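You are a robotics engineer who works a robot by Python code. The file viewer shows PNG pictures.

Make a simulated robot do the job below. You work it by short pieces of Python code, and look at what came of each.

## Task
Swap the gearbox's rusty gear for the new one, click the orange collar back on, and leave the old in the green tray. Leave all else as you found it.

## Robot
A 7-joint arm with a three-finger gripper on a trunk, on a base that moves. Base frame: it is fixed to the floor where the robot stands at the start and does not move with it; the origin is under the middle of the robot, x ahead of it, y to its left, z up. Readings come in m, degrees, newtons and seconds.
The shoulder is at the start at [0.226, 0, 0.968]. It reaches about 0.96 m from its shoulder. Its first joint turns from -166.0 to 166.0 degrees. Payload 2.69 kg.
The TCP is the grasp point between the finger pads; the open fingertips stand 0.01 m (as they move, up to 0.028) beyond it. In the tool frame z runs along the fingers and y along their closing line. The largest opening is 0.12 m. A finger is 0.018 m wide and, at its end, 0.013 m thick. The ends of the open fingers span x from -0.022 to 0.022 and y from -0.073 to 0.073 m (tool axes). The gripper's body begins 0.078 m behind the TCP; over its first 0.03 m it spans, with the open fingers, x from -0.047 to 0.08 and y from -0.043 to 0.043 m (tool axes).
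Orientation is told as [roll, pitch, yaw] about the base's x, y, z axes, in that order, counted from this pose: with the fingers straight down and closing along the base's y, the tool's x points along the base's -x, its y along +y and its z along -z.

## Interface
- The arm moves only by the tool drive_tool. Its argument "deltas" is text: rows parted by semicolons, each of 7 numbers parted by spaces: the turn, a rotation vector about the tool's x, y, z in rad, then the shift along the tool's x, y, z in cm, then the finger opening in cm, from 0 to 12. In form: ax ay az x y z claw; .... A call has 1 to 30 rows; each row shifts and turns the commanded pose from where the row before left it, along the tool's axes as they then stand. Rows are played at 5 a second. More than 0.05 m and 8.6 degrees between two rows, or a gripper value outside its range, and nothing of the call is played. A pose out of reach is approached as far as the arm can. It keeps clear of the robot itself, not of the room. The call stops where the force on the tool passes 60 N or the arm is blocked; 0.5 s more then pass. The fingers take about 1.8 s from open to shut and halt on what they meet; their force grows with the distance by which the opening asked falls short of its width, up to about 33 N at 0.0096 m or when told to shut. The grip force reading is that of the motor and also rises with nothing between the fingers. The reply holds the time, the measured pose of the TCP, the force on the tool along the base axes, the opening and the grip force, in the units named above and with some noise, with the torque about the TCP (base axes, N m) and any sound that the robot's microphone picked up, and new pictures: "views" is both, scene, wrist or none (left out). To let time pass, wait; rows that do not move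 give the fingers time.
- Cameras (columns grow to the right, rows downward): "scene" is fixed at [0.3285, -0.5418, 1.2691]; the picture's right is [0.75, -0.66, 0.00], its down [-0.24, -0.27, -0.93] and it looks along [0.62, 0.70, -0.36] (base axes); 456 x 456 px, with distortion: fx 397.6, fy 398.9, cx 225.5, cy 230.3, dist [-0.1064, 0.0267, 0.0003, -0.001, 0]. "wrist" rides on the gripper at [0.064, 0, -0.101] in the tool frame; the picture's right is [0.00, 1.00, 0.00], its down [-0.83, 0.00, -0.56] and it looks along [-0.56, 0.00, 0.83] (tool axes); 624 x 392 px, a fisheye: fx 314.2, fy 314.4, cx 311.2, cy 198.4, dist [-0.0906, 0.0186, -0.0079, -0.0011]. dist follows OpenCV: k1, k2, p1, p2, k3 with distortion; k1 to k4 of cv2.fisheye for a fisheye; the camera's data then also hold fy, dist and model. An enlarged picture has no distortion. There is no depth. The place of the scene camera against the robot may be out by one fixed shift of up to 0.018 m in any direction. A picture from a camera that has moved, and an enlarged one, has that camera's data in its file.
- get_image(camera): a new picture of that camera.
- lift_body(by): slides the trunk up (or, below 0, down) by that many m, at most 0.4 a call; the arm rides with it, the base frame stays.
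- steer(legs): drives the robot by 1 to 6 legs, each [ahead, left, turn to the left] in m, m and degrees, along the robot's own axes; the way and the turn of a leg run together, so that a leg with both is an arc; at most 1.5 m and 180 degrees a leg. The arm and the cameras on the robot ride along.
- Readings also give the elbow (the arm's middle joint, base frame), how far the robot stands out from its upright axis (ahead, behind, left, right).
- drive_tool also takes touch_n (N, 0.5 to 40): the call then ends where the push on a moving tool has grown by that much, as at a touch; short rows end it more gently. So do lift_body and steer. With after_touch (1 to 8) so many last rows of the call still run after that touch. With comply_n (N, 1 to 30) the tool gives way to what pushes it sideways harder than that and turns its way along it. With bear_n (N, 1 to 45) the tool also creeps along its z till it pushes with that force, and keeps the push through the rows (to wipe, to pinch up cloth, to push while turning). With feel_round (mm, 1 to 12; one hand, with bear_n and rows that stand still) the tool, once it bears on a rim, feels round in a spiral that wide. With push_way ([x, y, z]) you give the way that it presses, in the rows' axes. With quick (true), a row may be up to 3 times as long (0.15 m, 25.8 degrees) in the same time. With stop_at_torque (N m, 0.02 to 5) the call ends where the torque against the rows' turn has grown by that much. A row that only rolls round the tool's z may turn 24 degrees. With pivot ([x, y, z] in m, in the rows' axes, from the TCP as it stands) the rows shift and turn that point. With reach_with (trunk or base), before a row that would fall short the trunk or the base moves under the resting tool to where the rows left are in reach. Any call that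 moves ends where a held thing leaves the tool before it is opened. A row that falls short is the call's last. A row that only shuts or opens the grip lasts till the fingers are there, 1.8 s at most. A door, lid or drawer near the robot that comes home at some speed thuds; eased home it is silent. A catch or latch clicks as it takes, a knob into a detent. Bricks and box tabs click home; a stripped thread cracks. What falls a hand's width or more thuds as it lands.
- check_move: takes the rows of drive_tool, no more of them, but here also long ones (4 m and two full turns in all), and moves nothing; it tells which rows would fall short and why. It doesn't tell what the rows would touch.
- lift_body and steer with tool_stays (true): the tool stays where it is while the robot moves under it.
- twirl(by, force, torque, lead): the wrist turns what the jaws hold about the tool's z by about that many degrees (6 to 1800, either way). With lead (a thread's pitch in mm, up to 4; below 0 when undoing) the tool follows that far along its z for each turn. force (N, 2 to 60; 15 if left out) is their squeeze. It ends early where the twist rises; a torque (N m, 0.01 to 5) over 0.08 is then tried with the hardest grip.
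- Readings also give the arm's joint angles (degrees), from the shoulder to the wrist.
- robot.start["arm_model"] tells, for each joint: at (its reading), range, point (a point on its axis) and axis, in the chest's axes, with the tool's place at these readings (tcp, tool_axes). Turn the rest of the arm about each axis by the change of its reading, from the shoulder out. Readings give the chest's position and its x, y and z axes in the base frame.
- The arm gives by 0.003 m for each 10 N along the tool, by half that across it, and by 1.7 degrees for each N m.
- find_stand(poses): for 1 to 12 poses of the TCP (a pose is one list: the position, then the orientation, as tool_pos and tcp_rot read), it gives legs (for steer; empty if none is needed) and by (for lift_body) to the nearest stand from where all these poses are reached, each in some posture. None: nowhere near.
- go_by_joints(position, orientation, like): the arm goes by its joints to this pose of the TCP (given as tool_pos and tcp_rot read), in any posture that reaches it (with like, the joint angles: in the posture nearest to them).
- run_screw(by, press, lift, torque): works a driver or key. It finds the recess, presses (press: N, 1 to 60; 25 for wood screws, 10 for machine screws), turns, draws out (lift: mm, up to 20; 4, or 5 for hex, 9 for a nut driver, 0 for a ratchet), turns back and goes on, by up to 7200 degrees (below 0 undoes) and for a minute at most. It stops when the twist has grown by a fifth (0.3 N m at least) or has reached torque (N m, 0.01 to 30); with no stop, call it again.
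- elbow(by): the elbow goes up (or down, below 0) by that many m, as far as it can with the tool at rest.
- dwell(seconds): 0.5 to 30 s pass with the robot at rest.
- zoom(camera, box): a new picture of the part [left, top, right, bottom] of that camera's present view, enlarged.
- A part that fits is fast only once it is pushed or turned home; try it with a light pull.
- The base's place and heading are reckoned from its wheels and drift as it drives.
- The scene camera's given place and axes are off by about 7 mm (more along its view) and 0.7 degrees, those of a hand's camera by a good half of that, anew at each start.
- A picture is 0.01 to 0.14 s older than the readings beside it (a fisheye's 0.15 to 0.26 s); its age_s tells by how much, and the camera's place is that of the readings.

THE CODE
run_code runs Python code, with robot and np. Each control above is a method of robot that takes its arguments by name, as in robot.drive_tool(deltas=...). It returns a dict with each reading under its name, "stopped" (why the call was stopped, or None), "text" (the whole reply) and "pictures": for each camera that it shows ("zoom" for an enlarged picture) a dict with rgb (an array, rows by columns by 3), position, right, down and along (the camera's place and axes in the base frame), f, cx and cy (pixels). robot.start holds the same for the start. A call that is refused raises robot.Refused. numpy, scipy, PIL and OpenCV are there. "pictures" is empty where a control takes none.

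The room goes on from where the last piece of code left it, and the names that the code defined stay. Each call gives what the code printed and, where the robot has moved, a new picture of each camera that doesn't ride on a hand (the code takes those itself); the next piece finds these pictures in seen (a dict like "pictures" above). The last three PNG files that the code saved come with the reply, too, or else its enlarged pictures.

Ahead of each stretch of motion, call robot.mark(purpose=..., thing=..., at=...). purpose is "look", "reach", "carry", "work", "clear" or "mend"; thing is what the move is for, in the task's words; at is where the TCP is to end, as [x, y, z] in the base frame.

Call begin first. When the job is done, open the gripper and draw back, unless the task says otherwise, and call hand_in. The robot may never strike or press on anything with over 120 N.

Request:
begin()

```text
The code runs in /workdir/runs/start0.
t: 0.0
tool_pos: [0.5741, 0.2531, 0.995]
tcp_rot: [0.0, -0.1, 0.0]
force: [-0.4, 0.4, 0.7]
ft_torque: [0.0, -0.03, 0.05]
width: 0.1198
grasp_force: 0.1
joint angles: [-91.4, 108.1, 63.9, 102.9, -114.8, -109.8, -20.1]
elbow: [0.2451, 0.3377, 1.0944]
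trunk travel left (down, up): [-0.545, 0.068]
robot x, y, heading: [0.0, -0.003, 0.0]
stands out: [0.621, 0.306, 0.408, 0.306]
chest position: [0.1254, 0.0009, 0.9673]
chest axes: [[1.0, 0.0, 0.0], [0.0, 1.0, 0.0], [0.0, 0.0, 1.0]]
at 0 s; pictures: scene
```

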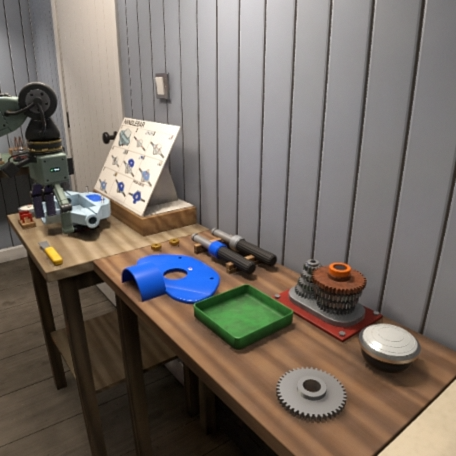

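```python
print(robot.start.keys())
for k,v in robot.start.items():
    if k!='pictures': print(k, v)
for k,v in robot.start['pictures'].items():
    print(k,{a:b for a,b in v.items() if a!='rgb'})
r=robot.zoom(camera='scene',box=[270,240,390,360])
print({a:b for a,b in r['pictures']['zoom'].items() if a!='rgb'})
r2=robot.zoom(camera='scene',box=[262,340,362,440])
r3=robot.zoom(camera='scene',box=[110,200,310,400])
```

```text
dict_keys(['stopped', 'text', 't', 'tool_pos', 'tcp_rot', 'force', 'ft_torque', 'width', 'grasp_force', 'joint angles', 'elbow', 'trunk travel left (down, up)', 'robot x, y, heading', 'stands out', 'chest position', 'chest axes', 'pictures', 'arm_model'])
stopped None
text t: 0.0
tool_pos: [0.5741, 0.2531, 0.995]
tcp_rot: [0.0, -0.1, 0.0]
force: [-0.4, 0.4, 0.7]
ft_torque: [0.0, -0.03, 0.05]
width: 0.1198
grasp_force: 0.1
joint angles: [-91.4, 108.1, 63.9, 102.9, -114.8, -109.8, -20.1]
elbow: [0.2451, 0.3377, 1.0944]
trunk travel left (down, up): [-0.545, 0.068]
robot x, y, heading: [0.0, -0.003, 0.0]
stands out: [0.621, 0.306, 0.408, 0.306]
chest position: [0.1254, 0.0009, 0.9673]
chest axes: [[1.0, 0.0, 0.0], [0.0, 1.0, 0.0], [0.0, 0.0, 1.0]]
t 0.0
tool_pos [0.5741, 0.2531, 0.995]
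tcp_rot [0.0, -0.1, 0.0]
force [-0.4, 0.4, 0.7]
ft_torque [0.0, -0.03, 0.05]
width 0.1198
grasp_force 0.1
joint angles [-91.4, 108.1, 63.9, 102.9, -114.8, -109.8, -20.1]
elbow [0.2451, 0.3377, 1.0944]
trunk travel left (down, up) [-0.545, 0.068]
robot x, y, heading [0.0, -0.003, 0.0]
stands out [0.621, 0.306, 0.408, 0.306]
chest position [0.1254, 0.0009, 0.9673]
chest axes [[1.0, 0.0, 0.0], [0.0, 1.0, 0.0], [0.0, 0.0, 1.0]]
arm_model {'at': [-91.41, 108.07, 63.91, 102.85, -114.84, -109.79, -20.06], 'range': [[-164.0, 164.0], [-66.0, 124.0], [-147.0, 147.0], [2.0, 147.0], [-164.0, 164.0], [-115.0, 115.0], [-172.0, 172.0]], 'point': [[0.1, 0.0, 0.1], [0.1, 0.0, 0.0], [0.0975, 0.1026, 0.0335], [0.1234, 0.3381, 0.1264], [0.2315, 0.3327, 0.1793], [0.4478, 0.2537, 0.2622], [0.4478, 0.2537, 0.1922]], 'axis': [[0.0, 0.0, -1.0], [0.9997, 0.0246, 0.0], [-0.0234, 0.9504, 0.3101], [0.4328, 0.2892, -0.8538], [0.8838, -0.3228, 0.3387], [-0.343, -0.9393, -0.0001], [0.0001, 0.0001, -1.0]], 'slides': [False, False, False, False, False, False, False], 'tcp': [0.4478, 0.2537, 0.0269], 'tool_axes': [[-1.0, 0.0001, -0.0001], [0.0001, 1.0, 0.0001], [0.0001, 0.0001, -1.0]]}
scene {'position': array([ 0.3285, -0.5418,  1.2691]), 'right': array([ 0.7472, -0.6646,  0.    ]), 'down': array([-0.2373, -0.2668, -0.9341]), 'along': array([ 0.6208,  0.6979, -0.357 ]), 'f': 397.6, 'cx': 225.5, 'cy': 230.3, 'fy': 398.9, 'dist': array([-0.1064,  0.0267,  0.0003, -0.001 ,  0.    ]), 'model': 'radial', 'age_s': 0.06}
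wrist {'position': array([0.5078, 0.2543, 1.0967]), 'right': array([-4.4e-03,  1.0e+00, -4.0e-04]), 'down': array([0.8308, 0.0039, 0.5566]), 'along': array([ 0.5566,  0.0021, -0.8308]), 'f': 314.2, 'cx': 311.2, 'cy': 198.4, 'fy': 314.4, 'dist': array([-0.0906,  0.0186, -0.0079, -0.0011]), 'model': 'fisheye', 'age_s': 0.218}
{'position': array([ 0.3285, -0.5418,  1.2691]), 'right': array([ 0.7472, -0.6646,  0.    ]), 'down': array([-0.2373, -0.2668, -0.9341]), 'along': array([ 0.6208,  0.6979, -0.357 ]), 'f': 1449.6, 'cx': -162.7, 'cy': -32.5, 'age_s': 0.06}
at 0 s; pictures: 002_zoom.png, 003_zoom.png, 004_zoom.png
```

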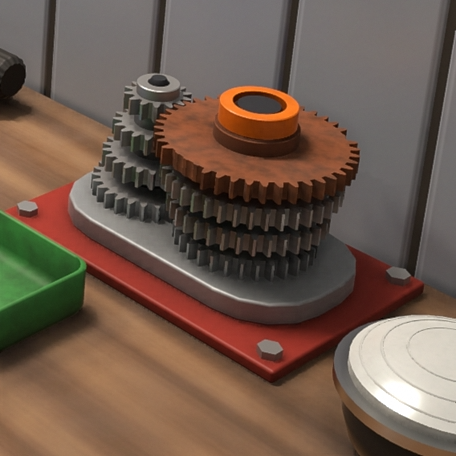

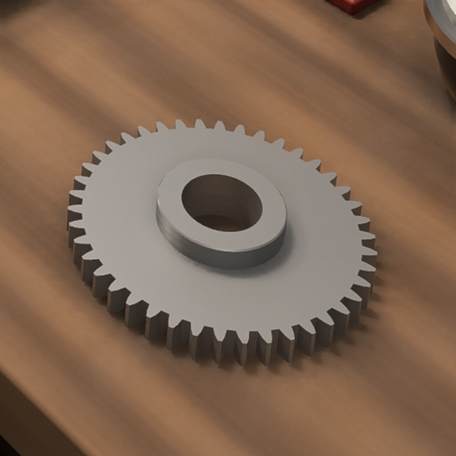

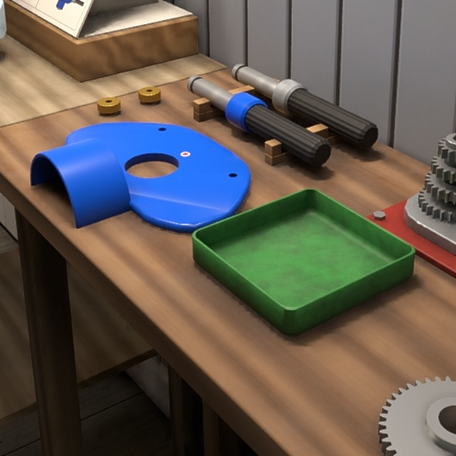

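```python
from PIL import Image
import cv2
def save(p,name,s=1):
    im=Image.fromarray(p['rgb'] if isinstance(p,dict) else p)
    if s!=1: im=im.resize((int(im.width*s),int(im.height*s)),Image.LANCZOS)
    im.save(name)
w=robot.get_image(camera='wrist')['pictures']['wrist']
save(w,'w.png',1.5)
s=robot.get_image(camera='scene')['pictures']['scene']
save(s,'s.png',2)
zc=robot.zoom(camera='scene',box=[296,245,372,321])['pictures']['zoom']
save(zc,'zc.png',2)
```

```text
at 0 s; pictures: w.png, s.png, zc.png
```

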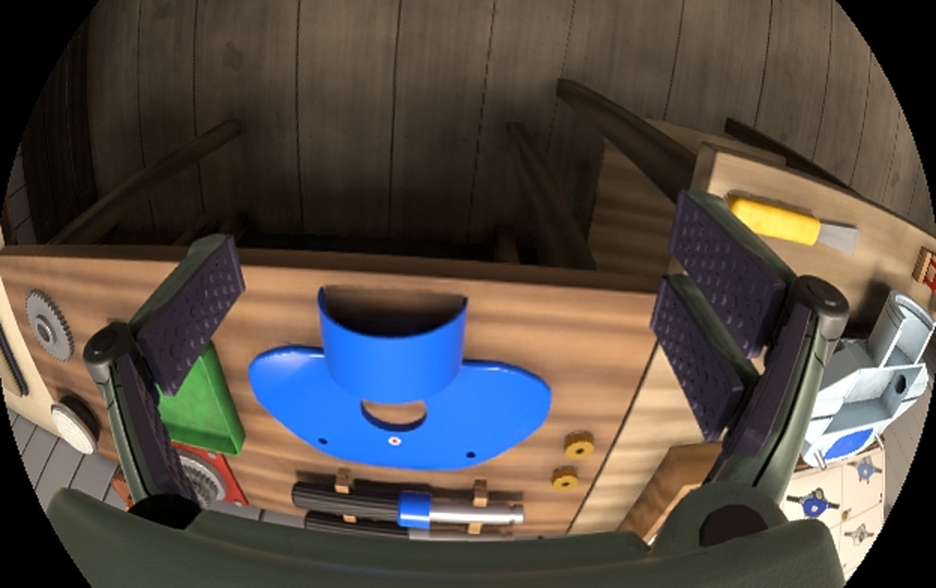

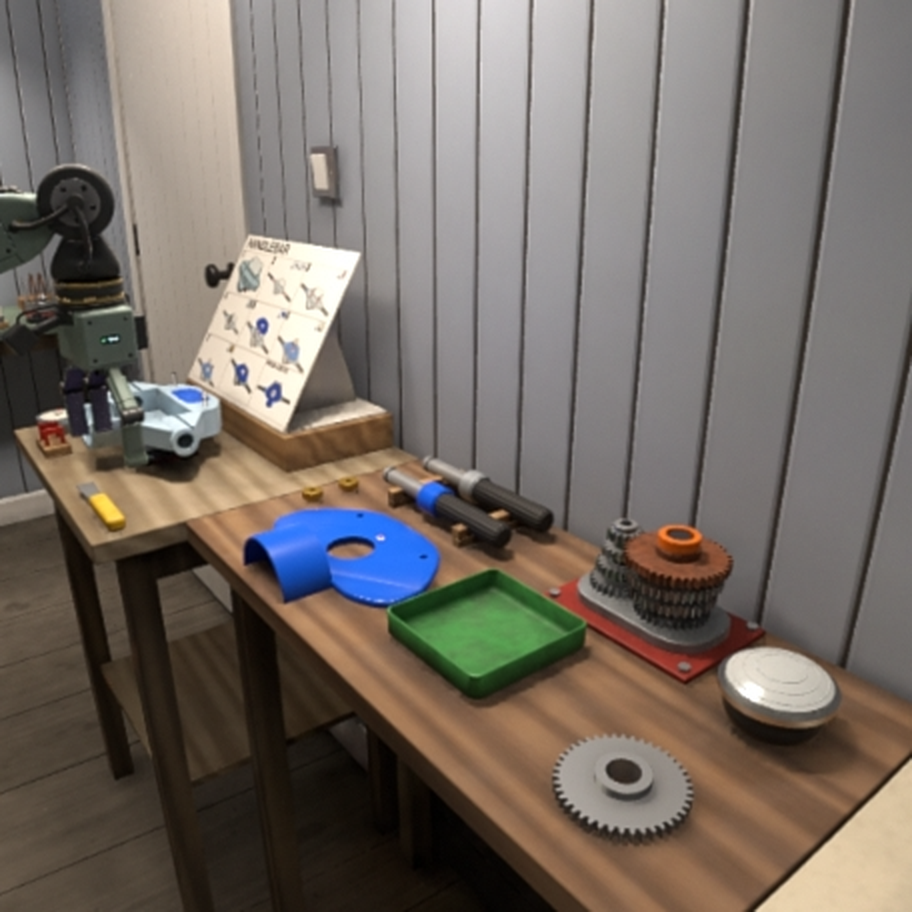

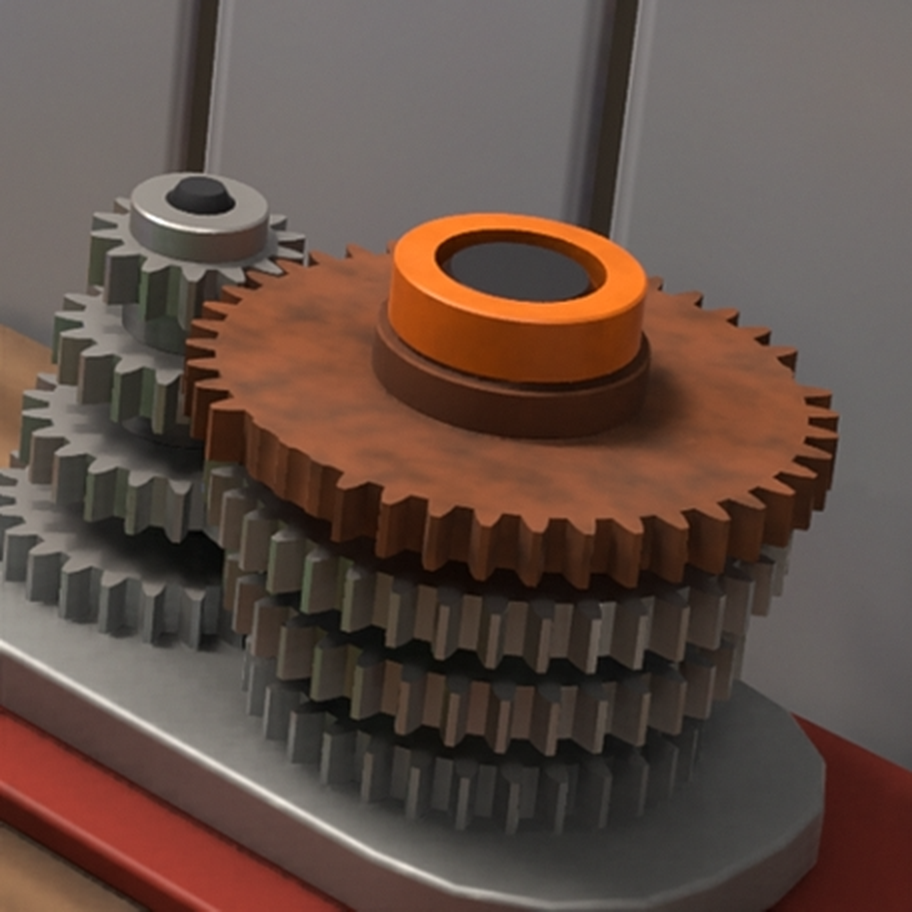

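```python
from scipy.spatial.transform import Rotation as Rot
from scipy.optimize import least_squares
def ray(p,u,v):
    m=p.get('model'); fy=p.get('fy',p['f'])
    K=np.array([[p['f'],0,p['cx']],[0,fy,p['cy']],[0,0,1.]])
    pt=np.array([[[u,v]]],float)
    if m=='fisheye': x,y=cv2.fisheye.undistortPoints(pt,K,np.array(p['dist'],float))[0,0]
    elif m=='radial': x,y=cv2.undistortPoints(pt,K,np.array(p['dist'],float))[0,0]
    else: x,y=(u-p['cx'])/p['f'],(v-p['cy'])/fy
    d=x*np.array(p['right'])+y*np.array(p['down'])+np.array(p['along'])
    return np.array(p['position']),d/np.linalg.norm(d)
def proj(p,X):
    X=np.atleast_2d(X)-np.array(p['position'])
    c=np.stack([X@p['right'],X@p['down'],X@p['along']],1)
    m=p.get('model'); fy=p.get('fy',p['f'])
    K=np.array([[p['f'],0,p['cx']],[0,fy,p['cy']],[0,0,1.]])
    if m=='fisheye': return cv2.fisheye.projectPoints(c[None],np.zeros(3),np.zeros(3),K,np.array(p['dist'],float))[0][0]
    if m=='radial': return cv2.projectPoints(c,np.zeros(3),np.zeros(3),K,np.array(p['dist'],float))[0][:,0]
    return np.stack([p['f']*c[:,0]/c[:,2]+p['cx'],fy*c[:,1]/c[:,2]+p['cy']],1)
def onz(p,u,v,z):
    o,d=ray(p,u,v); return o+d*(z-o[2])/d[2]
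def tri(rs):
    A=np.zeros((3,3));b=np.zeros(3)
    for o,d in rs:
        M=np.eye(3)-np.outer(d,d);A+=M;b+=M@o
    X=np.linalg.solve(A,b)
    return X,[np.linalg.norm(np.cross(X-o,d)) for o,d in rs]
np.set_printoptions(precision=4,suppress=True)
def Z(cam,box): return robot.zoom(camera=cam,box=box)['pictures']['zoom']
za=Z('scene',[140,225,230,315]); save(za,'a.png',2)
zb=Z('wrist',[190,200,420,370]); save(zb,'b.png',2)
zd=Z('wrist',[0,170,180,350]); save(zd,'c.png',2)
for q in (za,zb,zd): print(q['rgb'].shape,{a:b for a,b in q.items() if a!='rgb'})
```

```text
(456, 456, 3) {'position': array([ 0.3285, -0.5418,  1.2691]), 'right': array([ 0.7472, -0.6646,  0.    ]), 'down': array([-0.2373, -0.2668, -0.9341]), 'along': array([ 0.6208,  0.6979, -0.357 ]), 'f': 1995.5, 'cx': 432.9, 'cy': 27.3, 'age_s': 0.06}
(624, 624, 3) {'position': array([0.5078, 0.2543, 1.0967]), 'right': array([-0.0044,  1.    , -0.0004]), 'down': array([0.8308, 0.0039, 0.5566]), 'along': array([ 0.5566,  0.0021, -0.8308]), 'f': 686.7, 'cx': 331.2, 'cy': 75.5, 'age_s': 0.218}
(624, 624, 3) {'position': array([0.5078, 0.2543, 1.0967]), 'right': array([-0.0044,  1.    , -0.0004]), 'down': array([0.8308, 0.0039, 0.5566]), 'along': array([ 0.5566,  0.0021, -0.8308]), 'f': 268.4, 'cx': 575.4, 'cy': 48.3, 'age_s': 0.218}
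at 0 s; pictures: a.png, b.png, c.png
```

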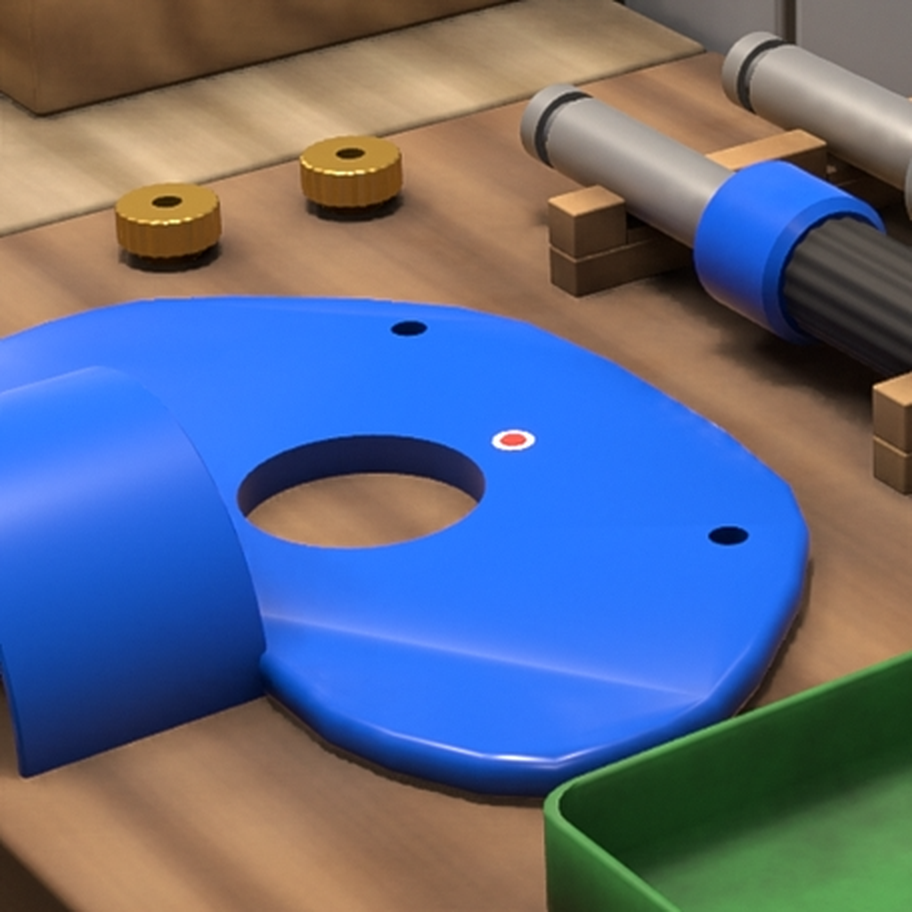

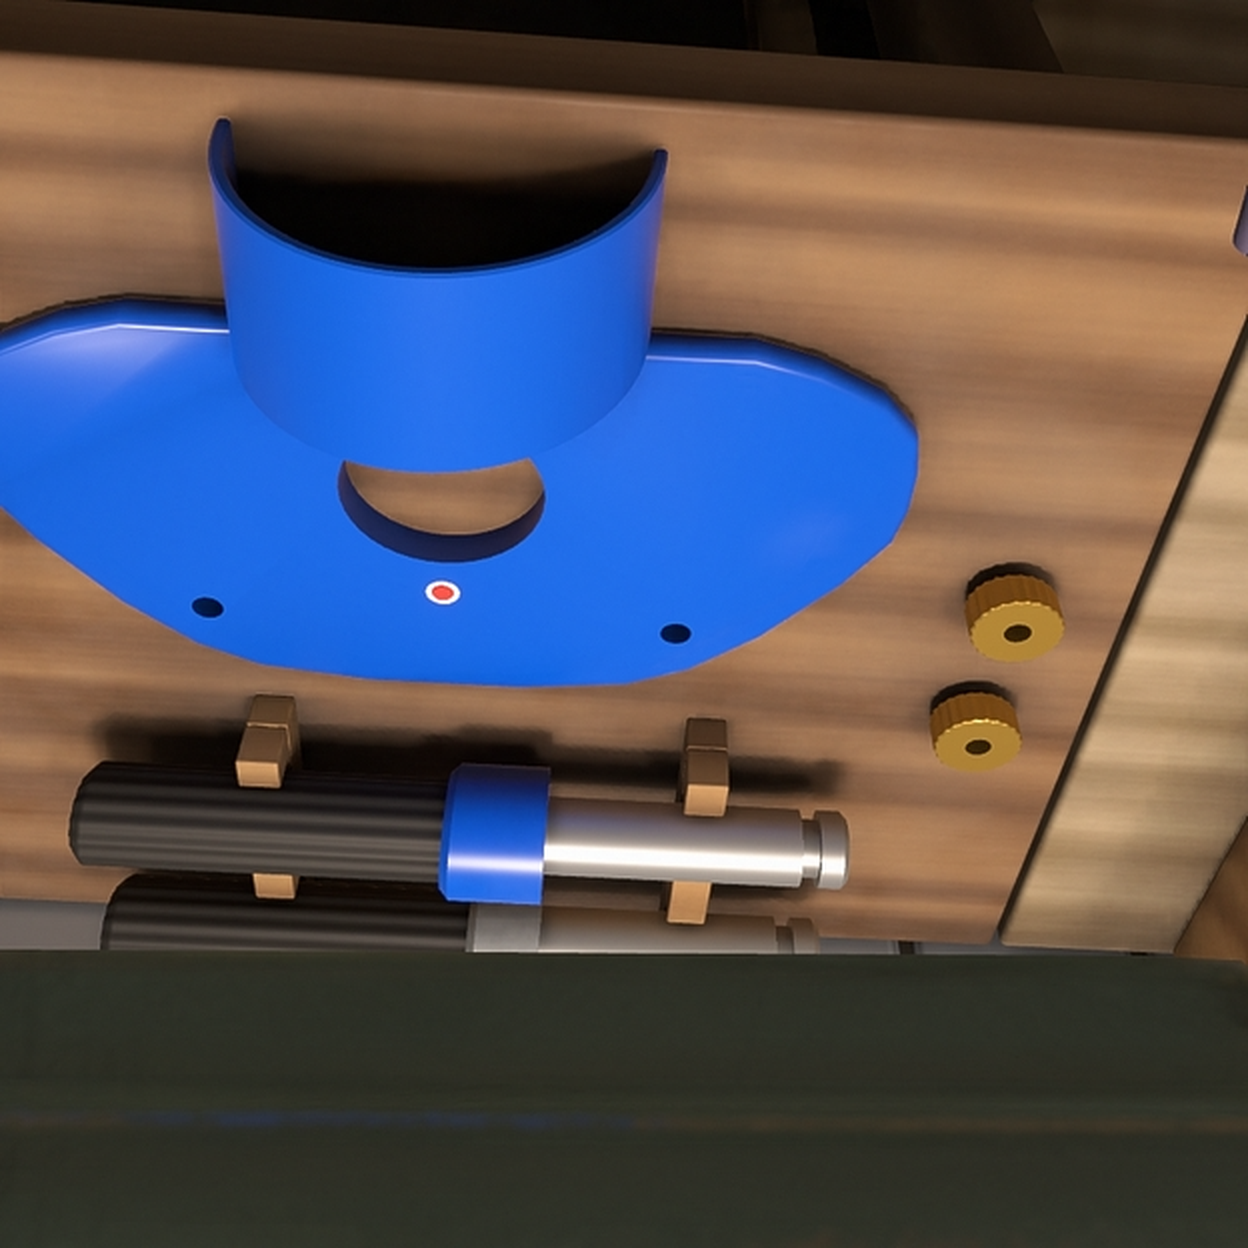

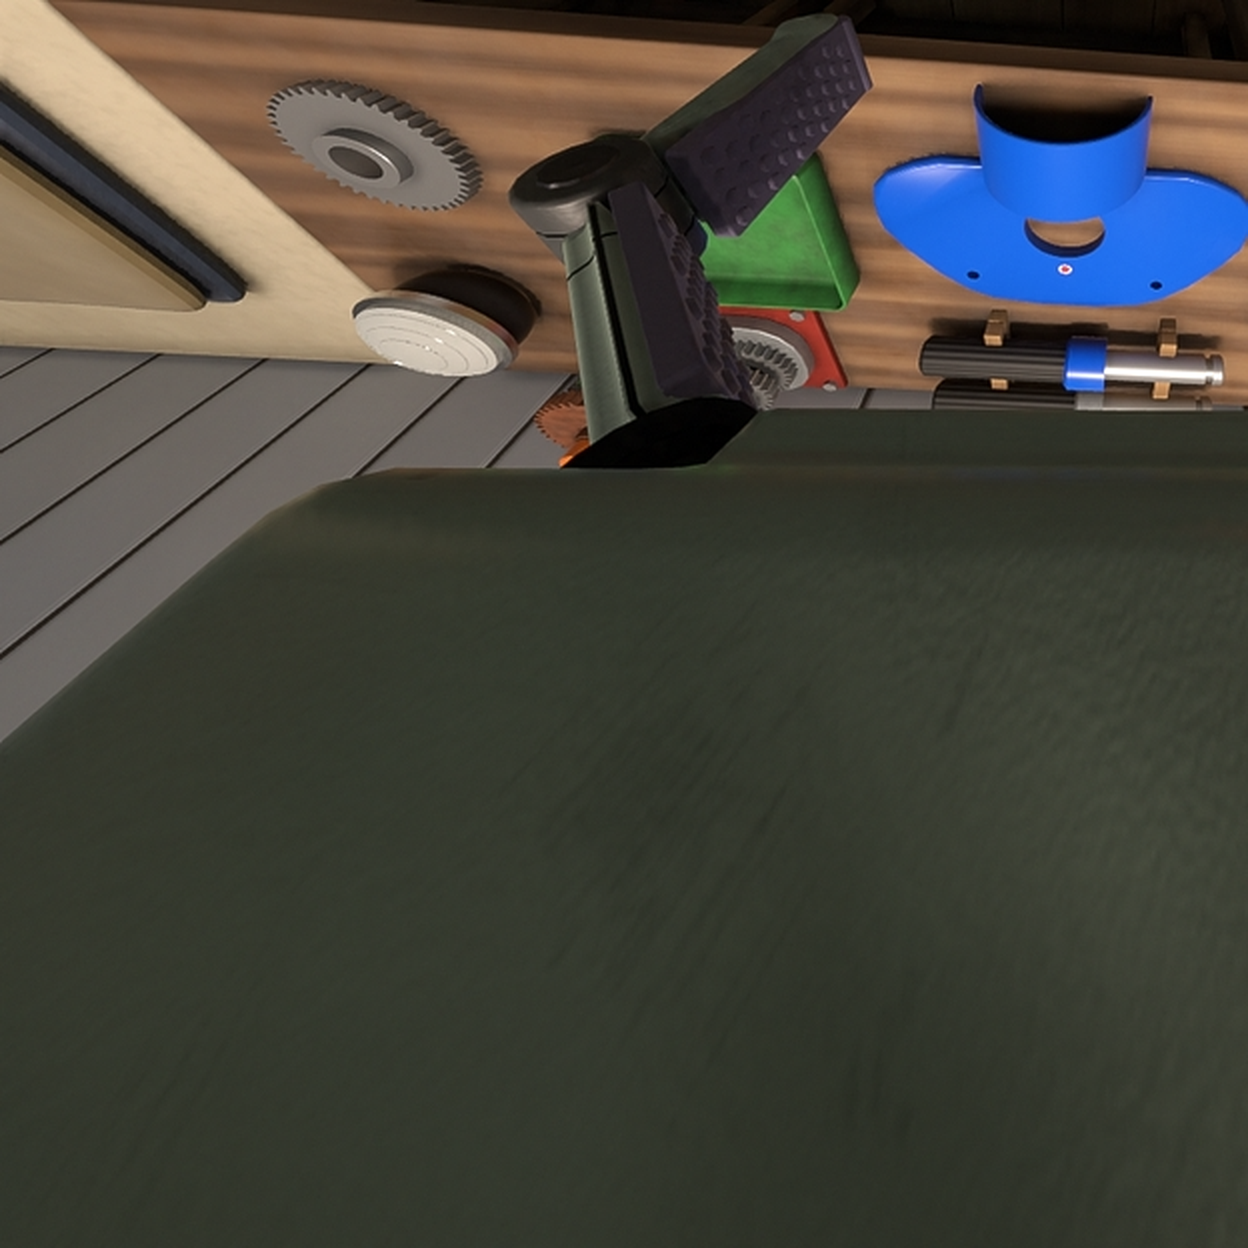

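```python
def h(u,s=2): return (u+0.5)/s-0.5
def R2(p,u,v,s=2): return ray(p,h(u,s),h(v,s))
pairs={'dot':((513,440),(442,592)),'holeL':((409,328),(675,633)),'holeR':((728,536),(207,607)),'nut1':((167,201),(1017,632)),'nut2':((350,153),(978,747)),'corner':((22,775),(222,120))}
for k,(a,b) in pairs.items():
    print(k,tri([R2(za,*a),R2(zb,*b)]))
zg=r2['pictures']['zoom']; zbox=r['pictures']['zoom']; zt=r3['pictures']['zoom']
print('gear',tri([ray(zg,222,202),R2(zd,356,161)]))
print('bolt',tri([ray(zbox,27,206),R2(zd,797,316)]))
print('tray corner',tri([ray(zt,310,189),R2(zd,842,309)]))
```

```text
dot (array([0.858 , 0.1876, 0.8216]), [np.float64(0.001737987509499626), np.float64(0.0017379875094998558)])
holeL (array([0.8778, 0.2597, 0.8214]), [np.float64(0.0017064314391997493), np.float64(0.0017064314391997575)])
holeR (array([0.8663, 0.1135, 0.821 ]), [np.float64(0.0016921283855862424), np.float64(0.0016921283855862617)])
nut1 (array([0.8704, 0.366 , 0.8263]), [np.float64(0.0017879680002414202), np.float64(0.001787968000241524)])
nut2 (array([0.9304, 0.3618, 0.8263]), [np.float64(0.0013509736723982186), np.float64(0.001350973672398231)])
corner (array([0.6923, 0.1458, 0.8111]), [np.float64(0.001708290259304631), np.float64(0.0017082902593044522)])
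gear (array([ 0.7457, -0.2728,  0.8263]), [np.float64(0.002750806367032251), np.float64(0.0027508063670321084)])
bolt (array([ 0.9209, -0.0466,  0.8215]), [np.float64(0.0019415552659310454), np.float64(0.001941555265931032)])
tray corner (array([0.8833, 0.0125, 0.8397]), [np.float64(0.0012780896119008833), np.float64(0.001278089611900697)])
at 0 s; pictures: none, as the robot has not moved
```

```python
zt0=0.810
for n,(u,v) in {'boltFL':(27,206),'boltFR':(270,347),'boltBR':(399,273)}.items(): print(n,onz(zbox,u,v,0.8215))
for n,(u,v) in {'tBL':(310,189),'tFL':(193,234),'tFR':(289,310),'tBR':(415,251)}.items(): print(n,onz(zt,u,v,0.839))
# new gear
for n,(u,v) in {'c':(222,202),'l':(156,205),'r':(287,205),'hl':(181,202),'hr':(263,202)}.items(): print(n,onz(zg,u,v,0.828))
for n,(u,v) in {'l':(68,215),'r':(377,240),'t':(220,121),'b':(243,345)}.items(): print(n,onz(zg,u,v,0.82))
for z in (0.88,0.89,0.9,0.91,0.92):
    c=onz(zc,h(520),h(260),z); l=onz(zc,h(393),h(255),z); rr=onz(zc,h(647),h(275),z)
    print(z,c,np.linalg.norm(l-rr), onz(zc,h(201),h(186),z))
# table corners
for n,(u,v) in {'FL':(188,523),'BL':(420,459),'BR':(912,715),'F2':(570,905),'R':(755,908),'bell':(778,725)}.items(): print(n,onz(s,h(u),h(v),0.81))
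zg2=Z('scene',[274,354,350,430]); save(zg2,'a.png',2)
zb2=Z('scene',[350,305,430,385]); save(zb2,'b.png',1)
```

```text
boltFL [ 0.9241 -0.0448  0.8215]
boltFR [ 0.9102 -0.2221  0.8215]
boltBR [ 1.0238 -0.2314  0.8215]
tBL [0.8863 0.0148 0.839 ]
tFL [0.7466 0.0251 0.839 ]
tFR [ 0.7344 -0.1161  0.839 ]
tBR [ 0.8762 -0.128   0.839 ]
c [ 0.7479 -0.2727  0.828 ]
l [ 0.729  -0.2579  0.828 ]
r [ 0.7642 -0.2891  0.828 ]
hl [ 0.7369 -0.2629  0.828 ]
hr [ 0.759  -0.2825  0.828 ]
l [ 0.7085 -0.2347  0.82  ]
r [ 0.7815 -0.3158  0.82  ]
t [ 0.7905 -0.2409  0.82  ]
b [ 0.7076 -0.312   0.82  ]
0.88 [ 1.046 -0.12   0.88 ] 0.04686007925982249 [ 1.0275 -0.0594  0.88  ]
0.89 [ 1.0276 -0.1308  0.89  ] 0.045655759566688985 [ 1.0096 -0.0718  0.89  ]
0.9 [ 1.0091 -0.1417  0.9   ] 0.04445143987355553 [ 0.9916 -0.0842  0.9   ]
0.91 [ 0.9907 -0.1525  0.91  ] 0.043247120180422254 [ 0.9736 -0.0966  0.91  ]
0.92 [ 0.9722 -0.1634  0.92  ] 0.04204280048728875 [ 0.9557 -0.109   0.92  ]
FL [0.7039 0.4181 0.81  ]
BL [1.0949 0.3969 0.81  ]
BR [ 1.0123 -0.4009  0.81  ]
F2 [ 0.636  -0.3154  0.81  ]
R [ 0.7242 -0.4028  0.81  ]
bell [ 0.9106 -0.3205  0.81  ]
at 0 s; pictures: a.png, b.png
```

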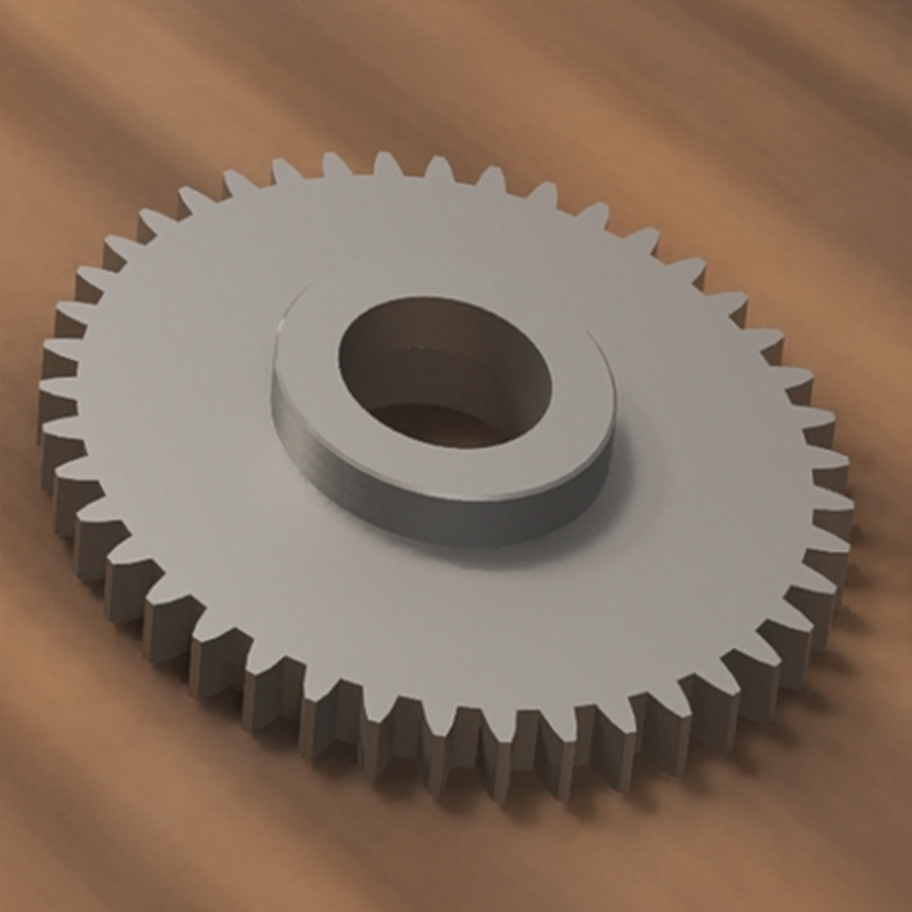

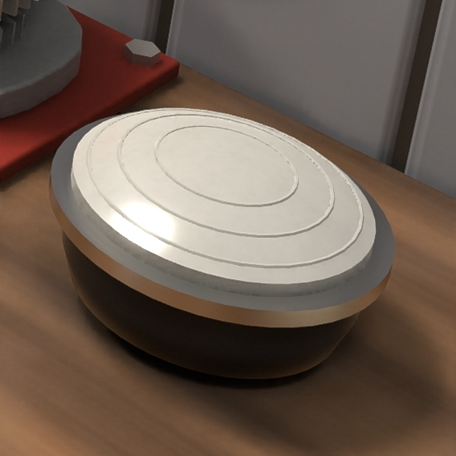

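```python
poses=[[0.972,-0.163,0.925,0,0,0],[0.972,-0.163,1.02,0,0,0],[0.748,-0.273,0.845,0,0,0],[0.81,-0.05,0.85,0,0,0],[0.84,-0.195,0.835,0,0,0],[0.748,-0.273,0.98,0,0,0]]
fs=robot.find_stand(poses=poses); print(fs['text'])
f1=Z('wrist',[40,130,200,290]); save(f1,'a.png',1.5)
f2=Z('wrist',[410,110,590,290]); save(f2,'b.png',1.5)
f3=Z('scene',[0,130,110,240]); save(f3,'c.png',2)
```

```text
legs: [[0.3, 0.0, 0.0]]
by: 0.0
at 0 s; pictures: scene, a.png, b.png, c.png
```

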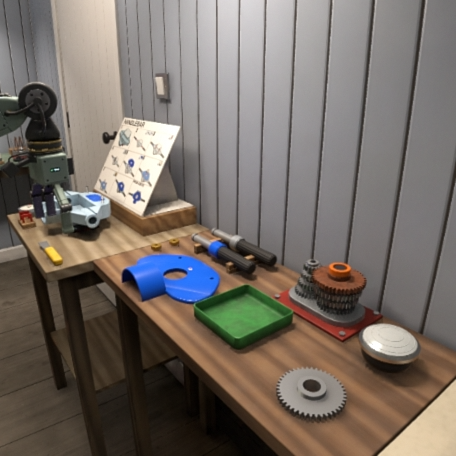

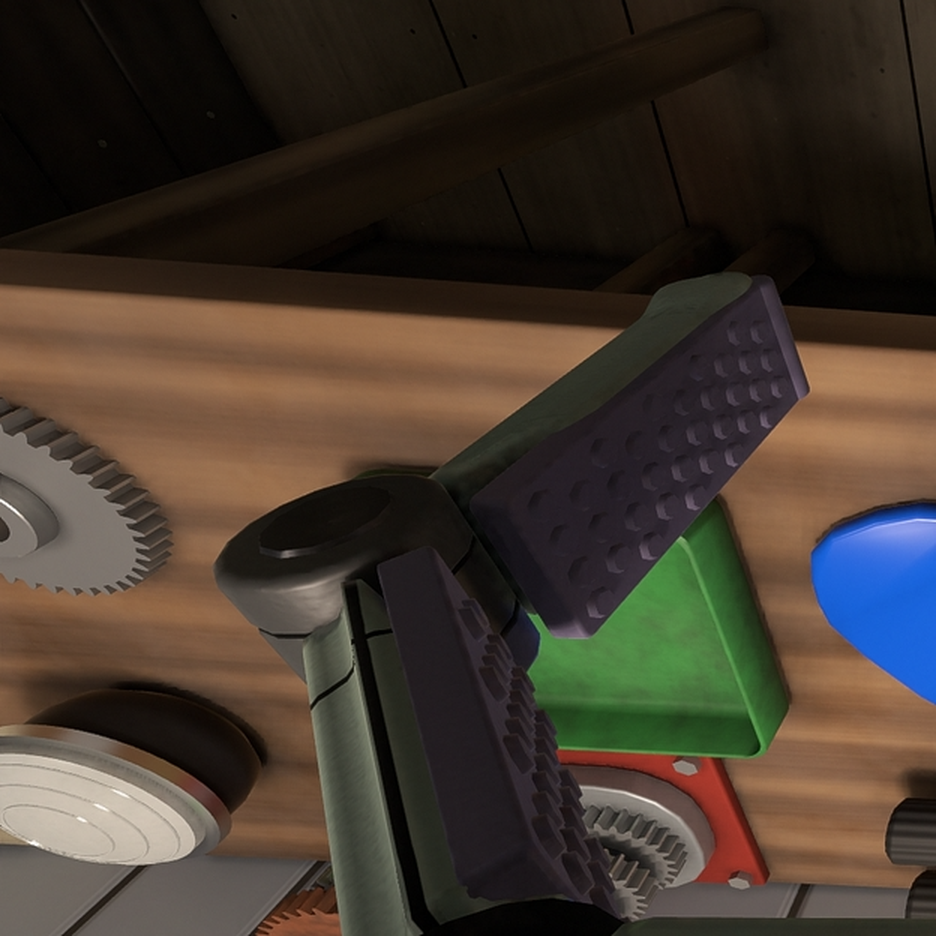

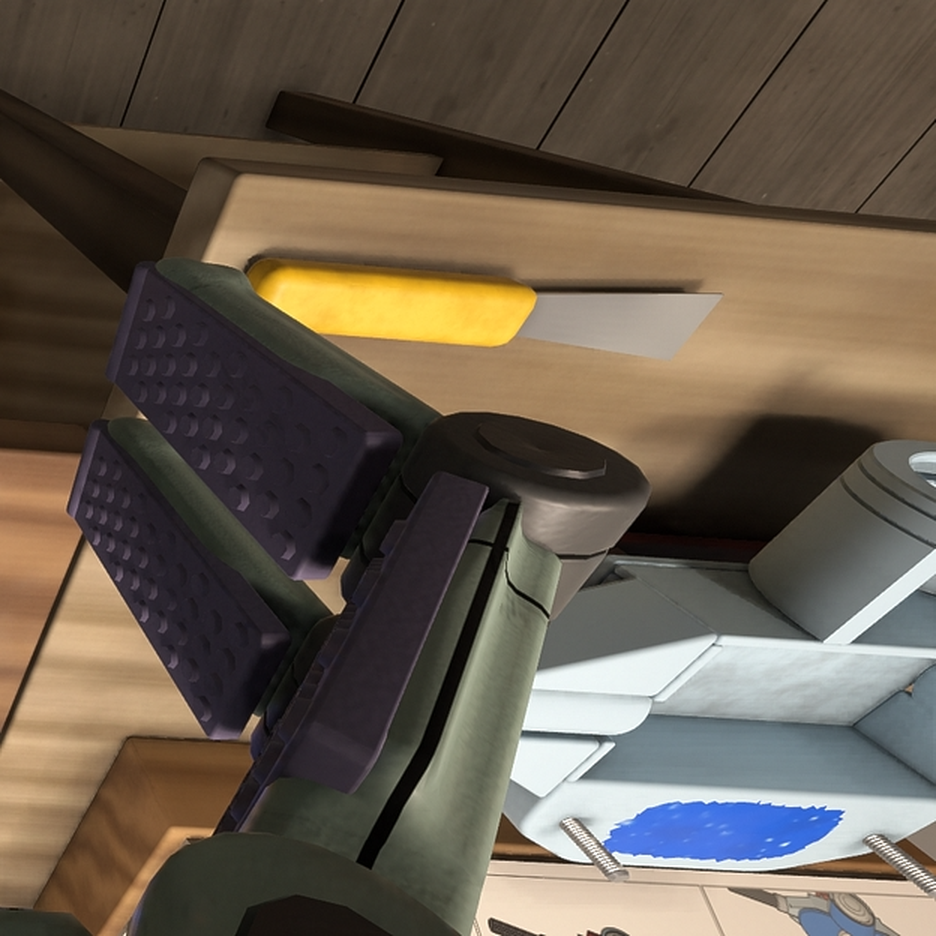

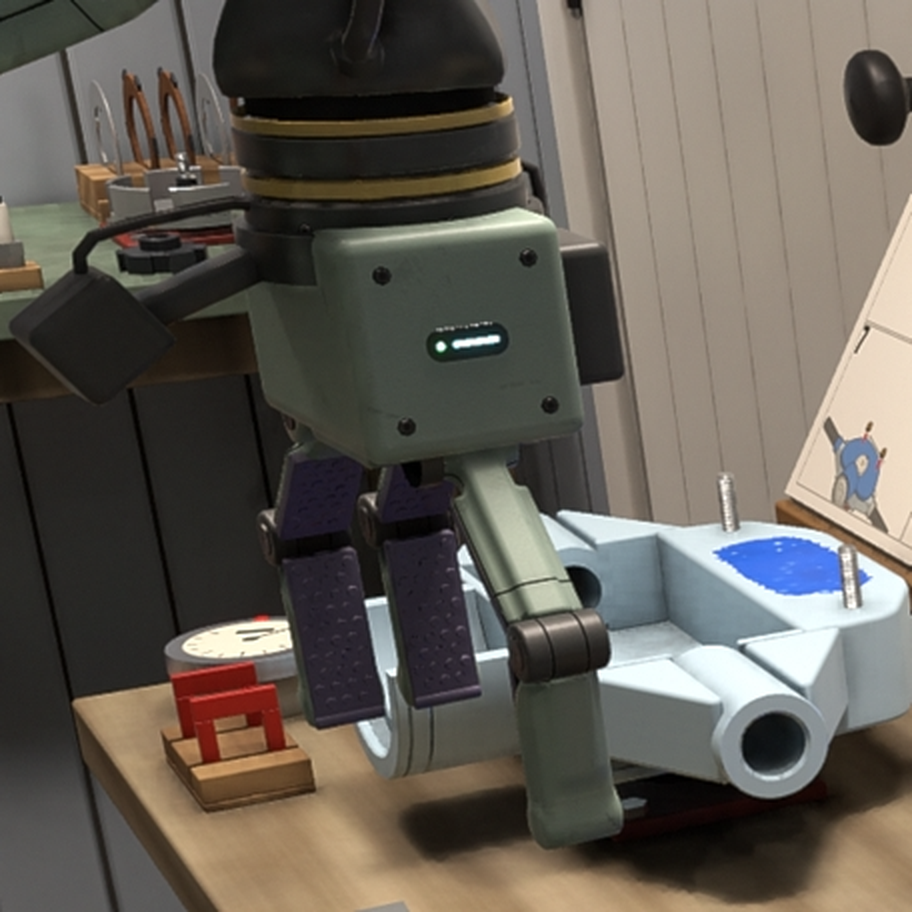

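```python
am=robot.start['arm_model']
def fk(q):
    R=np.eye(3);t=np.zeros(3);pts=[]
    for i in range(7):
        a=np.array(am['axis'][i]);a=a/np.linalg.norm(a);p=np.array(am['point'][i])
        pts.append(R@p+t)
        Ri=Rot.from_rotvec(a*np.radians(q[i]-am['at'][i])).as_matrix()
        t=R@(p-Ri@p)+t;R=R@Ri
    return R@np.array(am['tcp'])+t,R@np.array(am['tool_axes']).T,pts
R0=np.diag([-1.,1,-1])
def Rt(rpy): return Rot.from_euler('xyz',rpy,degrees=True).as_matrix()@R0
rng=np.array(am['range'])
def ik(P,rpy,q0,chest):
    def f(q):
        p,R,_=fk(q)
        return np.r_[(p+chest-P)*1000,Rot.from_matrix(R@Rt(rpy).T).as_rotvec()*300,(q-q0)*0.02]
    s=least_squares(f,np.clip(q0,rng[:,0]+.1,rng[:,1]-.1),bounds=(rng[:,0],rng[:,1]))
    return s.x,np.linalg.norm(s.fun[:6])
for dx in (0.2,0.25,0.3):
  for dz in (0,0.05):
    chest=np.array([0.1254+dx,0,0.9673+dz]);q=np.array(am['at']);P0=np.array([0.574+dx,0.253,0.995+dz])
    print(dx,dz)
    for P in [poses[1],poses[0],poses[4],poses[3],poses[2]]:
        for a in np.linspace(0,1,8)[1:]:
            q,e=ik(P0+(np.array(P[:3])-P0)*a,[0,0,0],q,chest)
        P0=np.array(P[:3]); print('  ',P[:3],q.round(0),round(e,1),(fk(q)[2][3]+chest).round(2))
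def totool(X,rd): return Rt(rd['tcp_rot']).T@(X-np.array(rd['tool_pos']))
def toolray(p,u,v,rd):
    o,d=ray(p,u,v); R=Rt(rd['tcp_rot']); return R.T@(o-np.array(rd['tool_pos'])),R.T@d
for p,(u,v),y in [(f1,(772,277),-.06),(f1,(809,391),-.06),(f2,(138,263),.06),(f2,(106,374),.06),(f2,(92,421),.06),(f2,(67,510),.06)]:
    o,d=toolray(p,h(u,1.5),h(v,1.5),robot.start); print(o+d*(y-o[1])/d[1])
print(o)
f4=Z('wrist',[0,40,160,200]); save(f4,'a.png',1)
```

```text
0.2 0
   [0.972, -0.163, 1.02] [ -22.  120.   86.   67. -117. -105.  -50.] 0.0 [0.73 0.08 1.15]
   [0.972, -0.163, 0.925] [ -25.  114.   89.   78. -113.  -96.  -55.] 0.0 [0.74 0.11 1.11]
   [0.84, -0.195, 0.835] [ -32.  112.   89.  110. -111.  -83.  -77.] 0.0 [0.73 0.15 1.1 ]
   [0.81, -0.05, 0.85] [ -58.  111.   82.  123. -112.  -85.  -66.] 0.0 [0.63 0.26 1.1 ]
   [0.748, -0.273, 0.845] [ -22.  116.   88.  117. -114.  -80.  -94.] 0.0 [0.74 0.09 1.13]
0.2 0.05
   [0.972, -0.163, 1.02] [ -24.  116.   86.   74. -114. -100.  -53.] 0.0 [0.73 0.1  1.18]
   [0.972, -0.163, 0.925] [ -26.  110.   91.   82. -110.  -92.  -56.] 0.0 [0.75 0.12 1.14]
   [0.84, -0.195, 0.835] [ -31.  107.   94.  112. -105.  -80.  -79.] 0.0 [0.74 0.15 1.12]
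   [0.81, -0.05, 0.85] [ -57.  108.   88.  125. -106.  -81.  -67.] 0.0 [0.64 0.27 1.13]
   [0.748, -0.273, 0.845] [ -20.  111.   92.  119. -107.  -78.  -96.] 0.0 [0.75 0.08 1.14]
0.25 0
   [0.972, -0.163, 1.02] [ -29.  123.   83.   80. -122. -101.  -57.] 0.0 [0.76 0.11 1.17]
   [0.972, -0.163, 0.925] [ -31.  117.   87.   90. -117.  -92.  -61.] 0.0 [0.77 0.13 1.13]
   [0.84, -0.195, 0.835] [ -34.  116.   88.  119. -114.  -79.  -83.] 0.0 [0.76 0.15 1.13]
   [0.81, -0.05, 0.85] [ -63.  113.   78.  132. -115.  -83.  -70.] 0.0 [0.66 0.28 1.12]
   [0.748, -0.273, 0.845] [ -22.  121.   87.  124. -118.  -75.  -99.] 0.0 [0.77 0.08 1.16]
0.25 0.05
   [0.972, -0.163, 1.02] [ -30.  119.   84.   86. -119.  -97.  -59.] 0.0 [0.76 0.13 1.19]
   [0.972, -0.163, 0.925] [ -31.  113.   90.   94. -113.  -88.  -63.] 0.0 [0.78 0.14 1.16]
   [0.84, -0.195, 0.835] [ -33.  111.   94.  121. -107.  -77.  -85.] 0.0 [0.78 0.15 1.14]
   [0.81, -0.05, 0.85] [ -61.  111.   86.  134. -108.  -78.  -72.] 0.0 [0.67 0.28 1.15]
   [0.748, -0.273, 0.845] [ -19.  115.   92.  126. -109.  -74. -103.] 0.0 [0.8  0.07 1.17]
0.3 0
   [0.972, -0.163, 1.02] [ -34.  124.   78.   91. -125. -100.  -63.] 0.0 [0.79 0.14 1.17]
   [0.972, -0.163, 0.925] [ -36.  118.   84.  101. -119.  -90.  -67.] 0.0 [0.8  0.16 1.14]
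   [0.84, -0.195, 0.835] [ -36.  118.   86.  127. -115.  -77.  -89.] 0.0 [0.8  0.16 1.14]
   [0.81, -0.05, 0.85] [ -67.  113.   73.  140. -117.  -83.  -75.] 0.0 [0.69 0.29 1.11]
   [0.748, -0.273, 0.845] [ -20.  124.   85.  130. -120.  -73. -106.] 0.0 [0.82 0.07 1.17]
0.3 0.05
   [0.972, -0.163, 1.02] [ -36.  122.   81.   97. -123.  -94.  -65.] 0.0 [0.79 0.15 1.21]
   [0.972, -0.163, 0.925] [ -36.  116.   89.  105. -116.  -85.  -68.] 0.0 [0.81 0.16 1.18]
   [0.84, -0.195, 0.835] [ -34.  116.   93.  129. -109.  -72.  -92.] 0.0 [0.82 0.15 1.17]
   [0.81, -0.05, 0.85] [ -65.  114.   83.  143. -110.  -75.  -76.] 0.0 [0.69 0.28 1.17]
   [0.748, -0.273, 0.845] [ -17.  120.   92.  132. -112.  -69. -110.] 0.0 [0.83 0.06 1.2 ]
[ 0.0188 -0.06   -0.0018]
[ 0.0021 -0.06   -0.0021]
[0.0269 0.06   0.0107]
[0.0084 0.06   0.0105]
[-0.0006  0.06    0.0105]
[-0.0193  0.06    0.0101]
[ 0.0661  0.0012 -0.1018]
at 0 s; pictures: a.png
```

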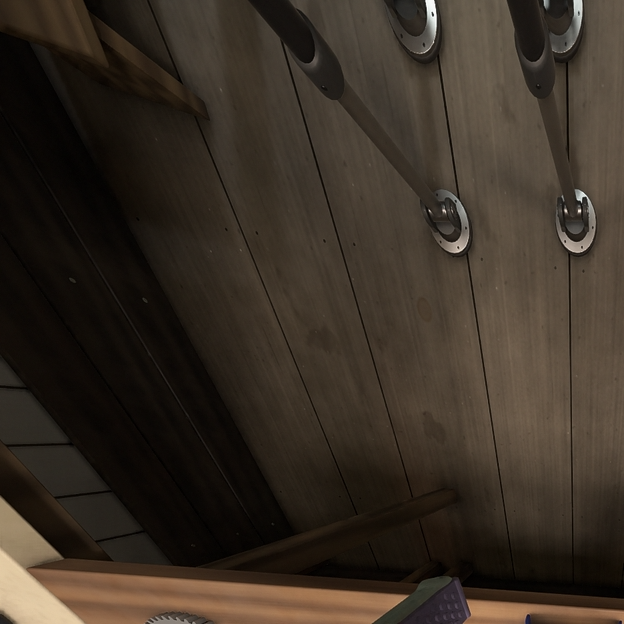

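```python
robot.mark(purpose='reach',thing='orange collar',at=[0.972,-0.163,0.94])
rd=robot.steer(legs=[[0.22,0,0]])
print(rd['text'])
print({a:b for a,b in rd['pictures']['scene'].items() if a!='rgb'})
g=robot.get_image(camera='wrist'); print(g['text'], g.keys())
wA=g['pictures']['wrist']; save(wA,'w.png',1.5)
for i in range(3):
    g=robot.get_image(camera='wrist');print(g['pictures']['wrist']['position'],g['pictures']['wrist']['along'])
```

```text
t: 1.9
tool_pos: [0.7899, 0.2537, 0.9935]
tcp_rot: [0.0, -0.1, -0.1]
force: [0.3, -0.5, 0.0]
ft_torque: [-0.01, -0.01, 0.02]
width: 0.1198
grasp_force: 0.0
joint angles: [-91.4, 108.1, 63.9, 102.9, -114.8, -109.8, -20.1]
elbow: [0.4654, 0.3387, 1.0948]
trunk travel left (down, up): [-0.545, 0.068]
robot x, y, heading: [0.2164, -0.0023, -0.2]
stands out: [0.621, 0.306, 0.408, 0.306]
chest position: [0.3426, -0.0006, 0.968]
chest axes: [[1.0, -0.0013, -0.0004], [0.0013, 1.0, 0.0], [0.0004, 0.0, 1.0]]
{'position': array([ 0.3285, -0.5418,  1.2691]), 'right': array([ 0.7472, -0.6646,  0.    ]), 'down': array([-0.2373, -0.2668, -0.9341]), 'along': array([ 0.6208,  0.6979, -0.357 ]), 'f': 397.6, 'cx': 225.5, 'cy': 230.3, 'fy': 398.9, 'dist': array([-0.1064,  0.0267,  0.0003, -0.001 ,  0.    ]), 'model': 'radial', 'age_s': 0.046}
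taken dict_keys(['stopped', 'text', 'taken', 'pictures'])
[0.7256 0.2551 1.0954] [ 0.5558  0.0017 -0.8313]
[0.7256 0.2551 1.0954] [ 0.5558  0.0017 -0.8313]
[0.7256 0.2551 1.0954] [ 0.5558  0.0017 -0.8313]
at 2 s; pictures: scene, w.png
```

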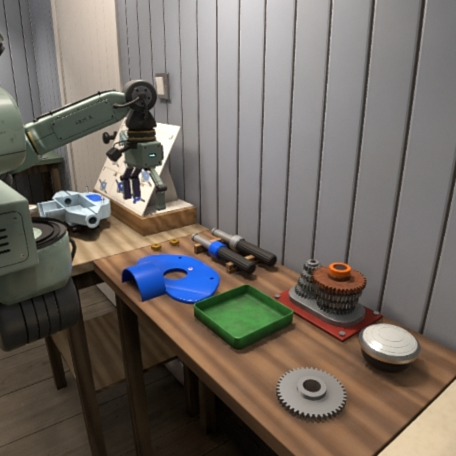

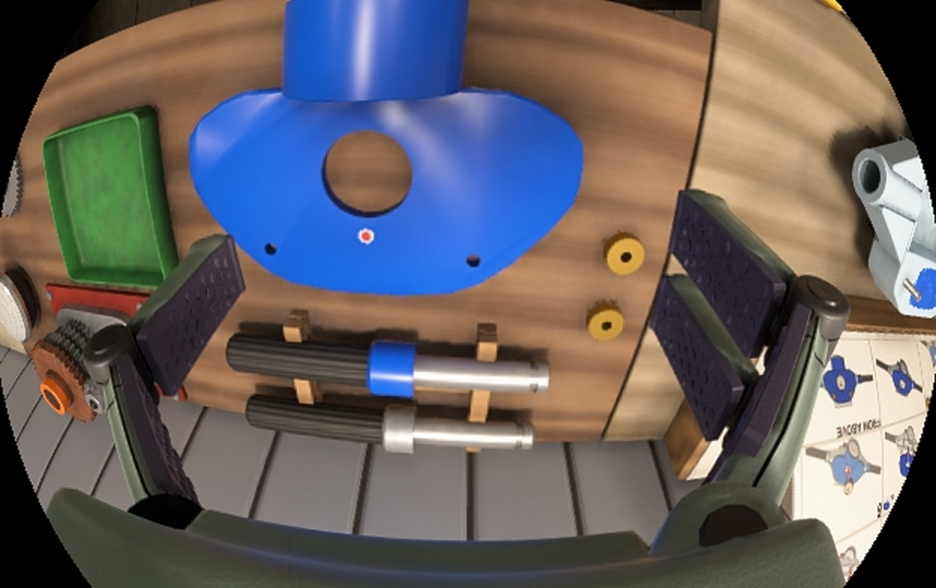

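```python
rdA=rd
A1=Z('wrist',[160,60,440,340]); save(A1,'a.png',2)
A2=Z('wrist',[15,180,125,290]); save(A2,'b.png',2)
A3=Z('scene',[104,140,184,220]); save(A3,'c.png',2)
for q in (A1,A2,A3): print(q['f'],q['cx'],q['cy'])
for u,v in [(20,350),(200,405),(240,413),(550,440),(600,440)]: print(onz(wA,h(u,1.5),h(v,1.5),0.81))
```

```text
565.5 342.2 307.4
546.3 1008.0 184.4
2216.5 687.4 511.3
[ 1.0153 -0.4292  0.81  ]
[ 1.0552 -0.029   0.81  ]
[1.0598 0.0227 0.81  ]
[1.0829 0.3373 0.81  ]
[1.0876 0.3899 0.81  ]
at 2 s; pictures: a.png, b.png, c.png
```

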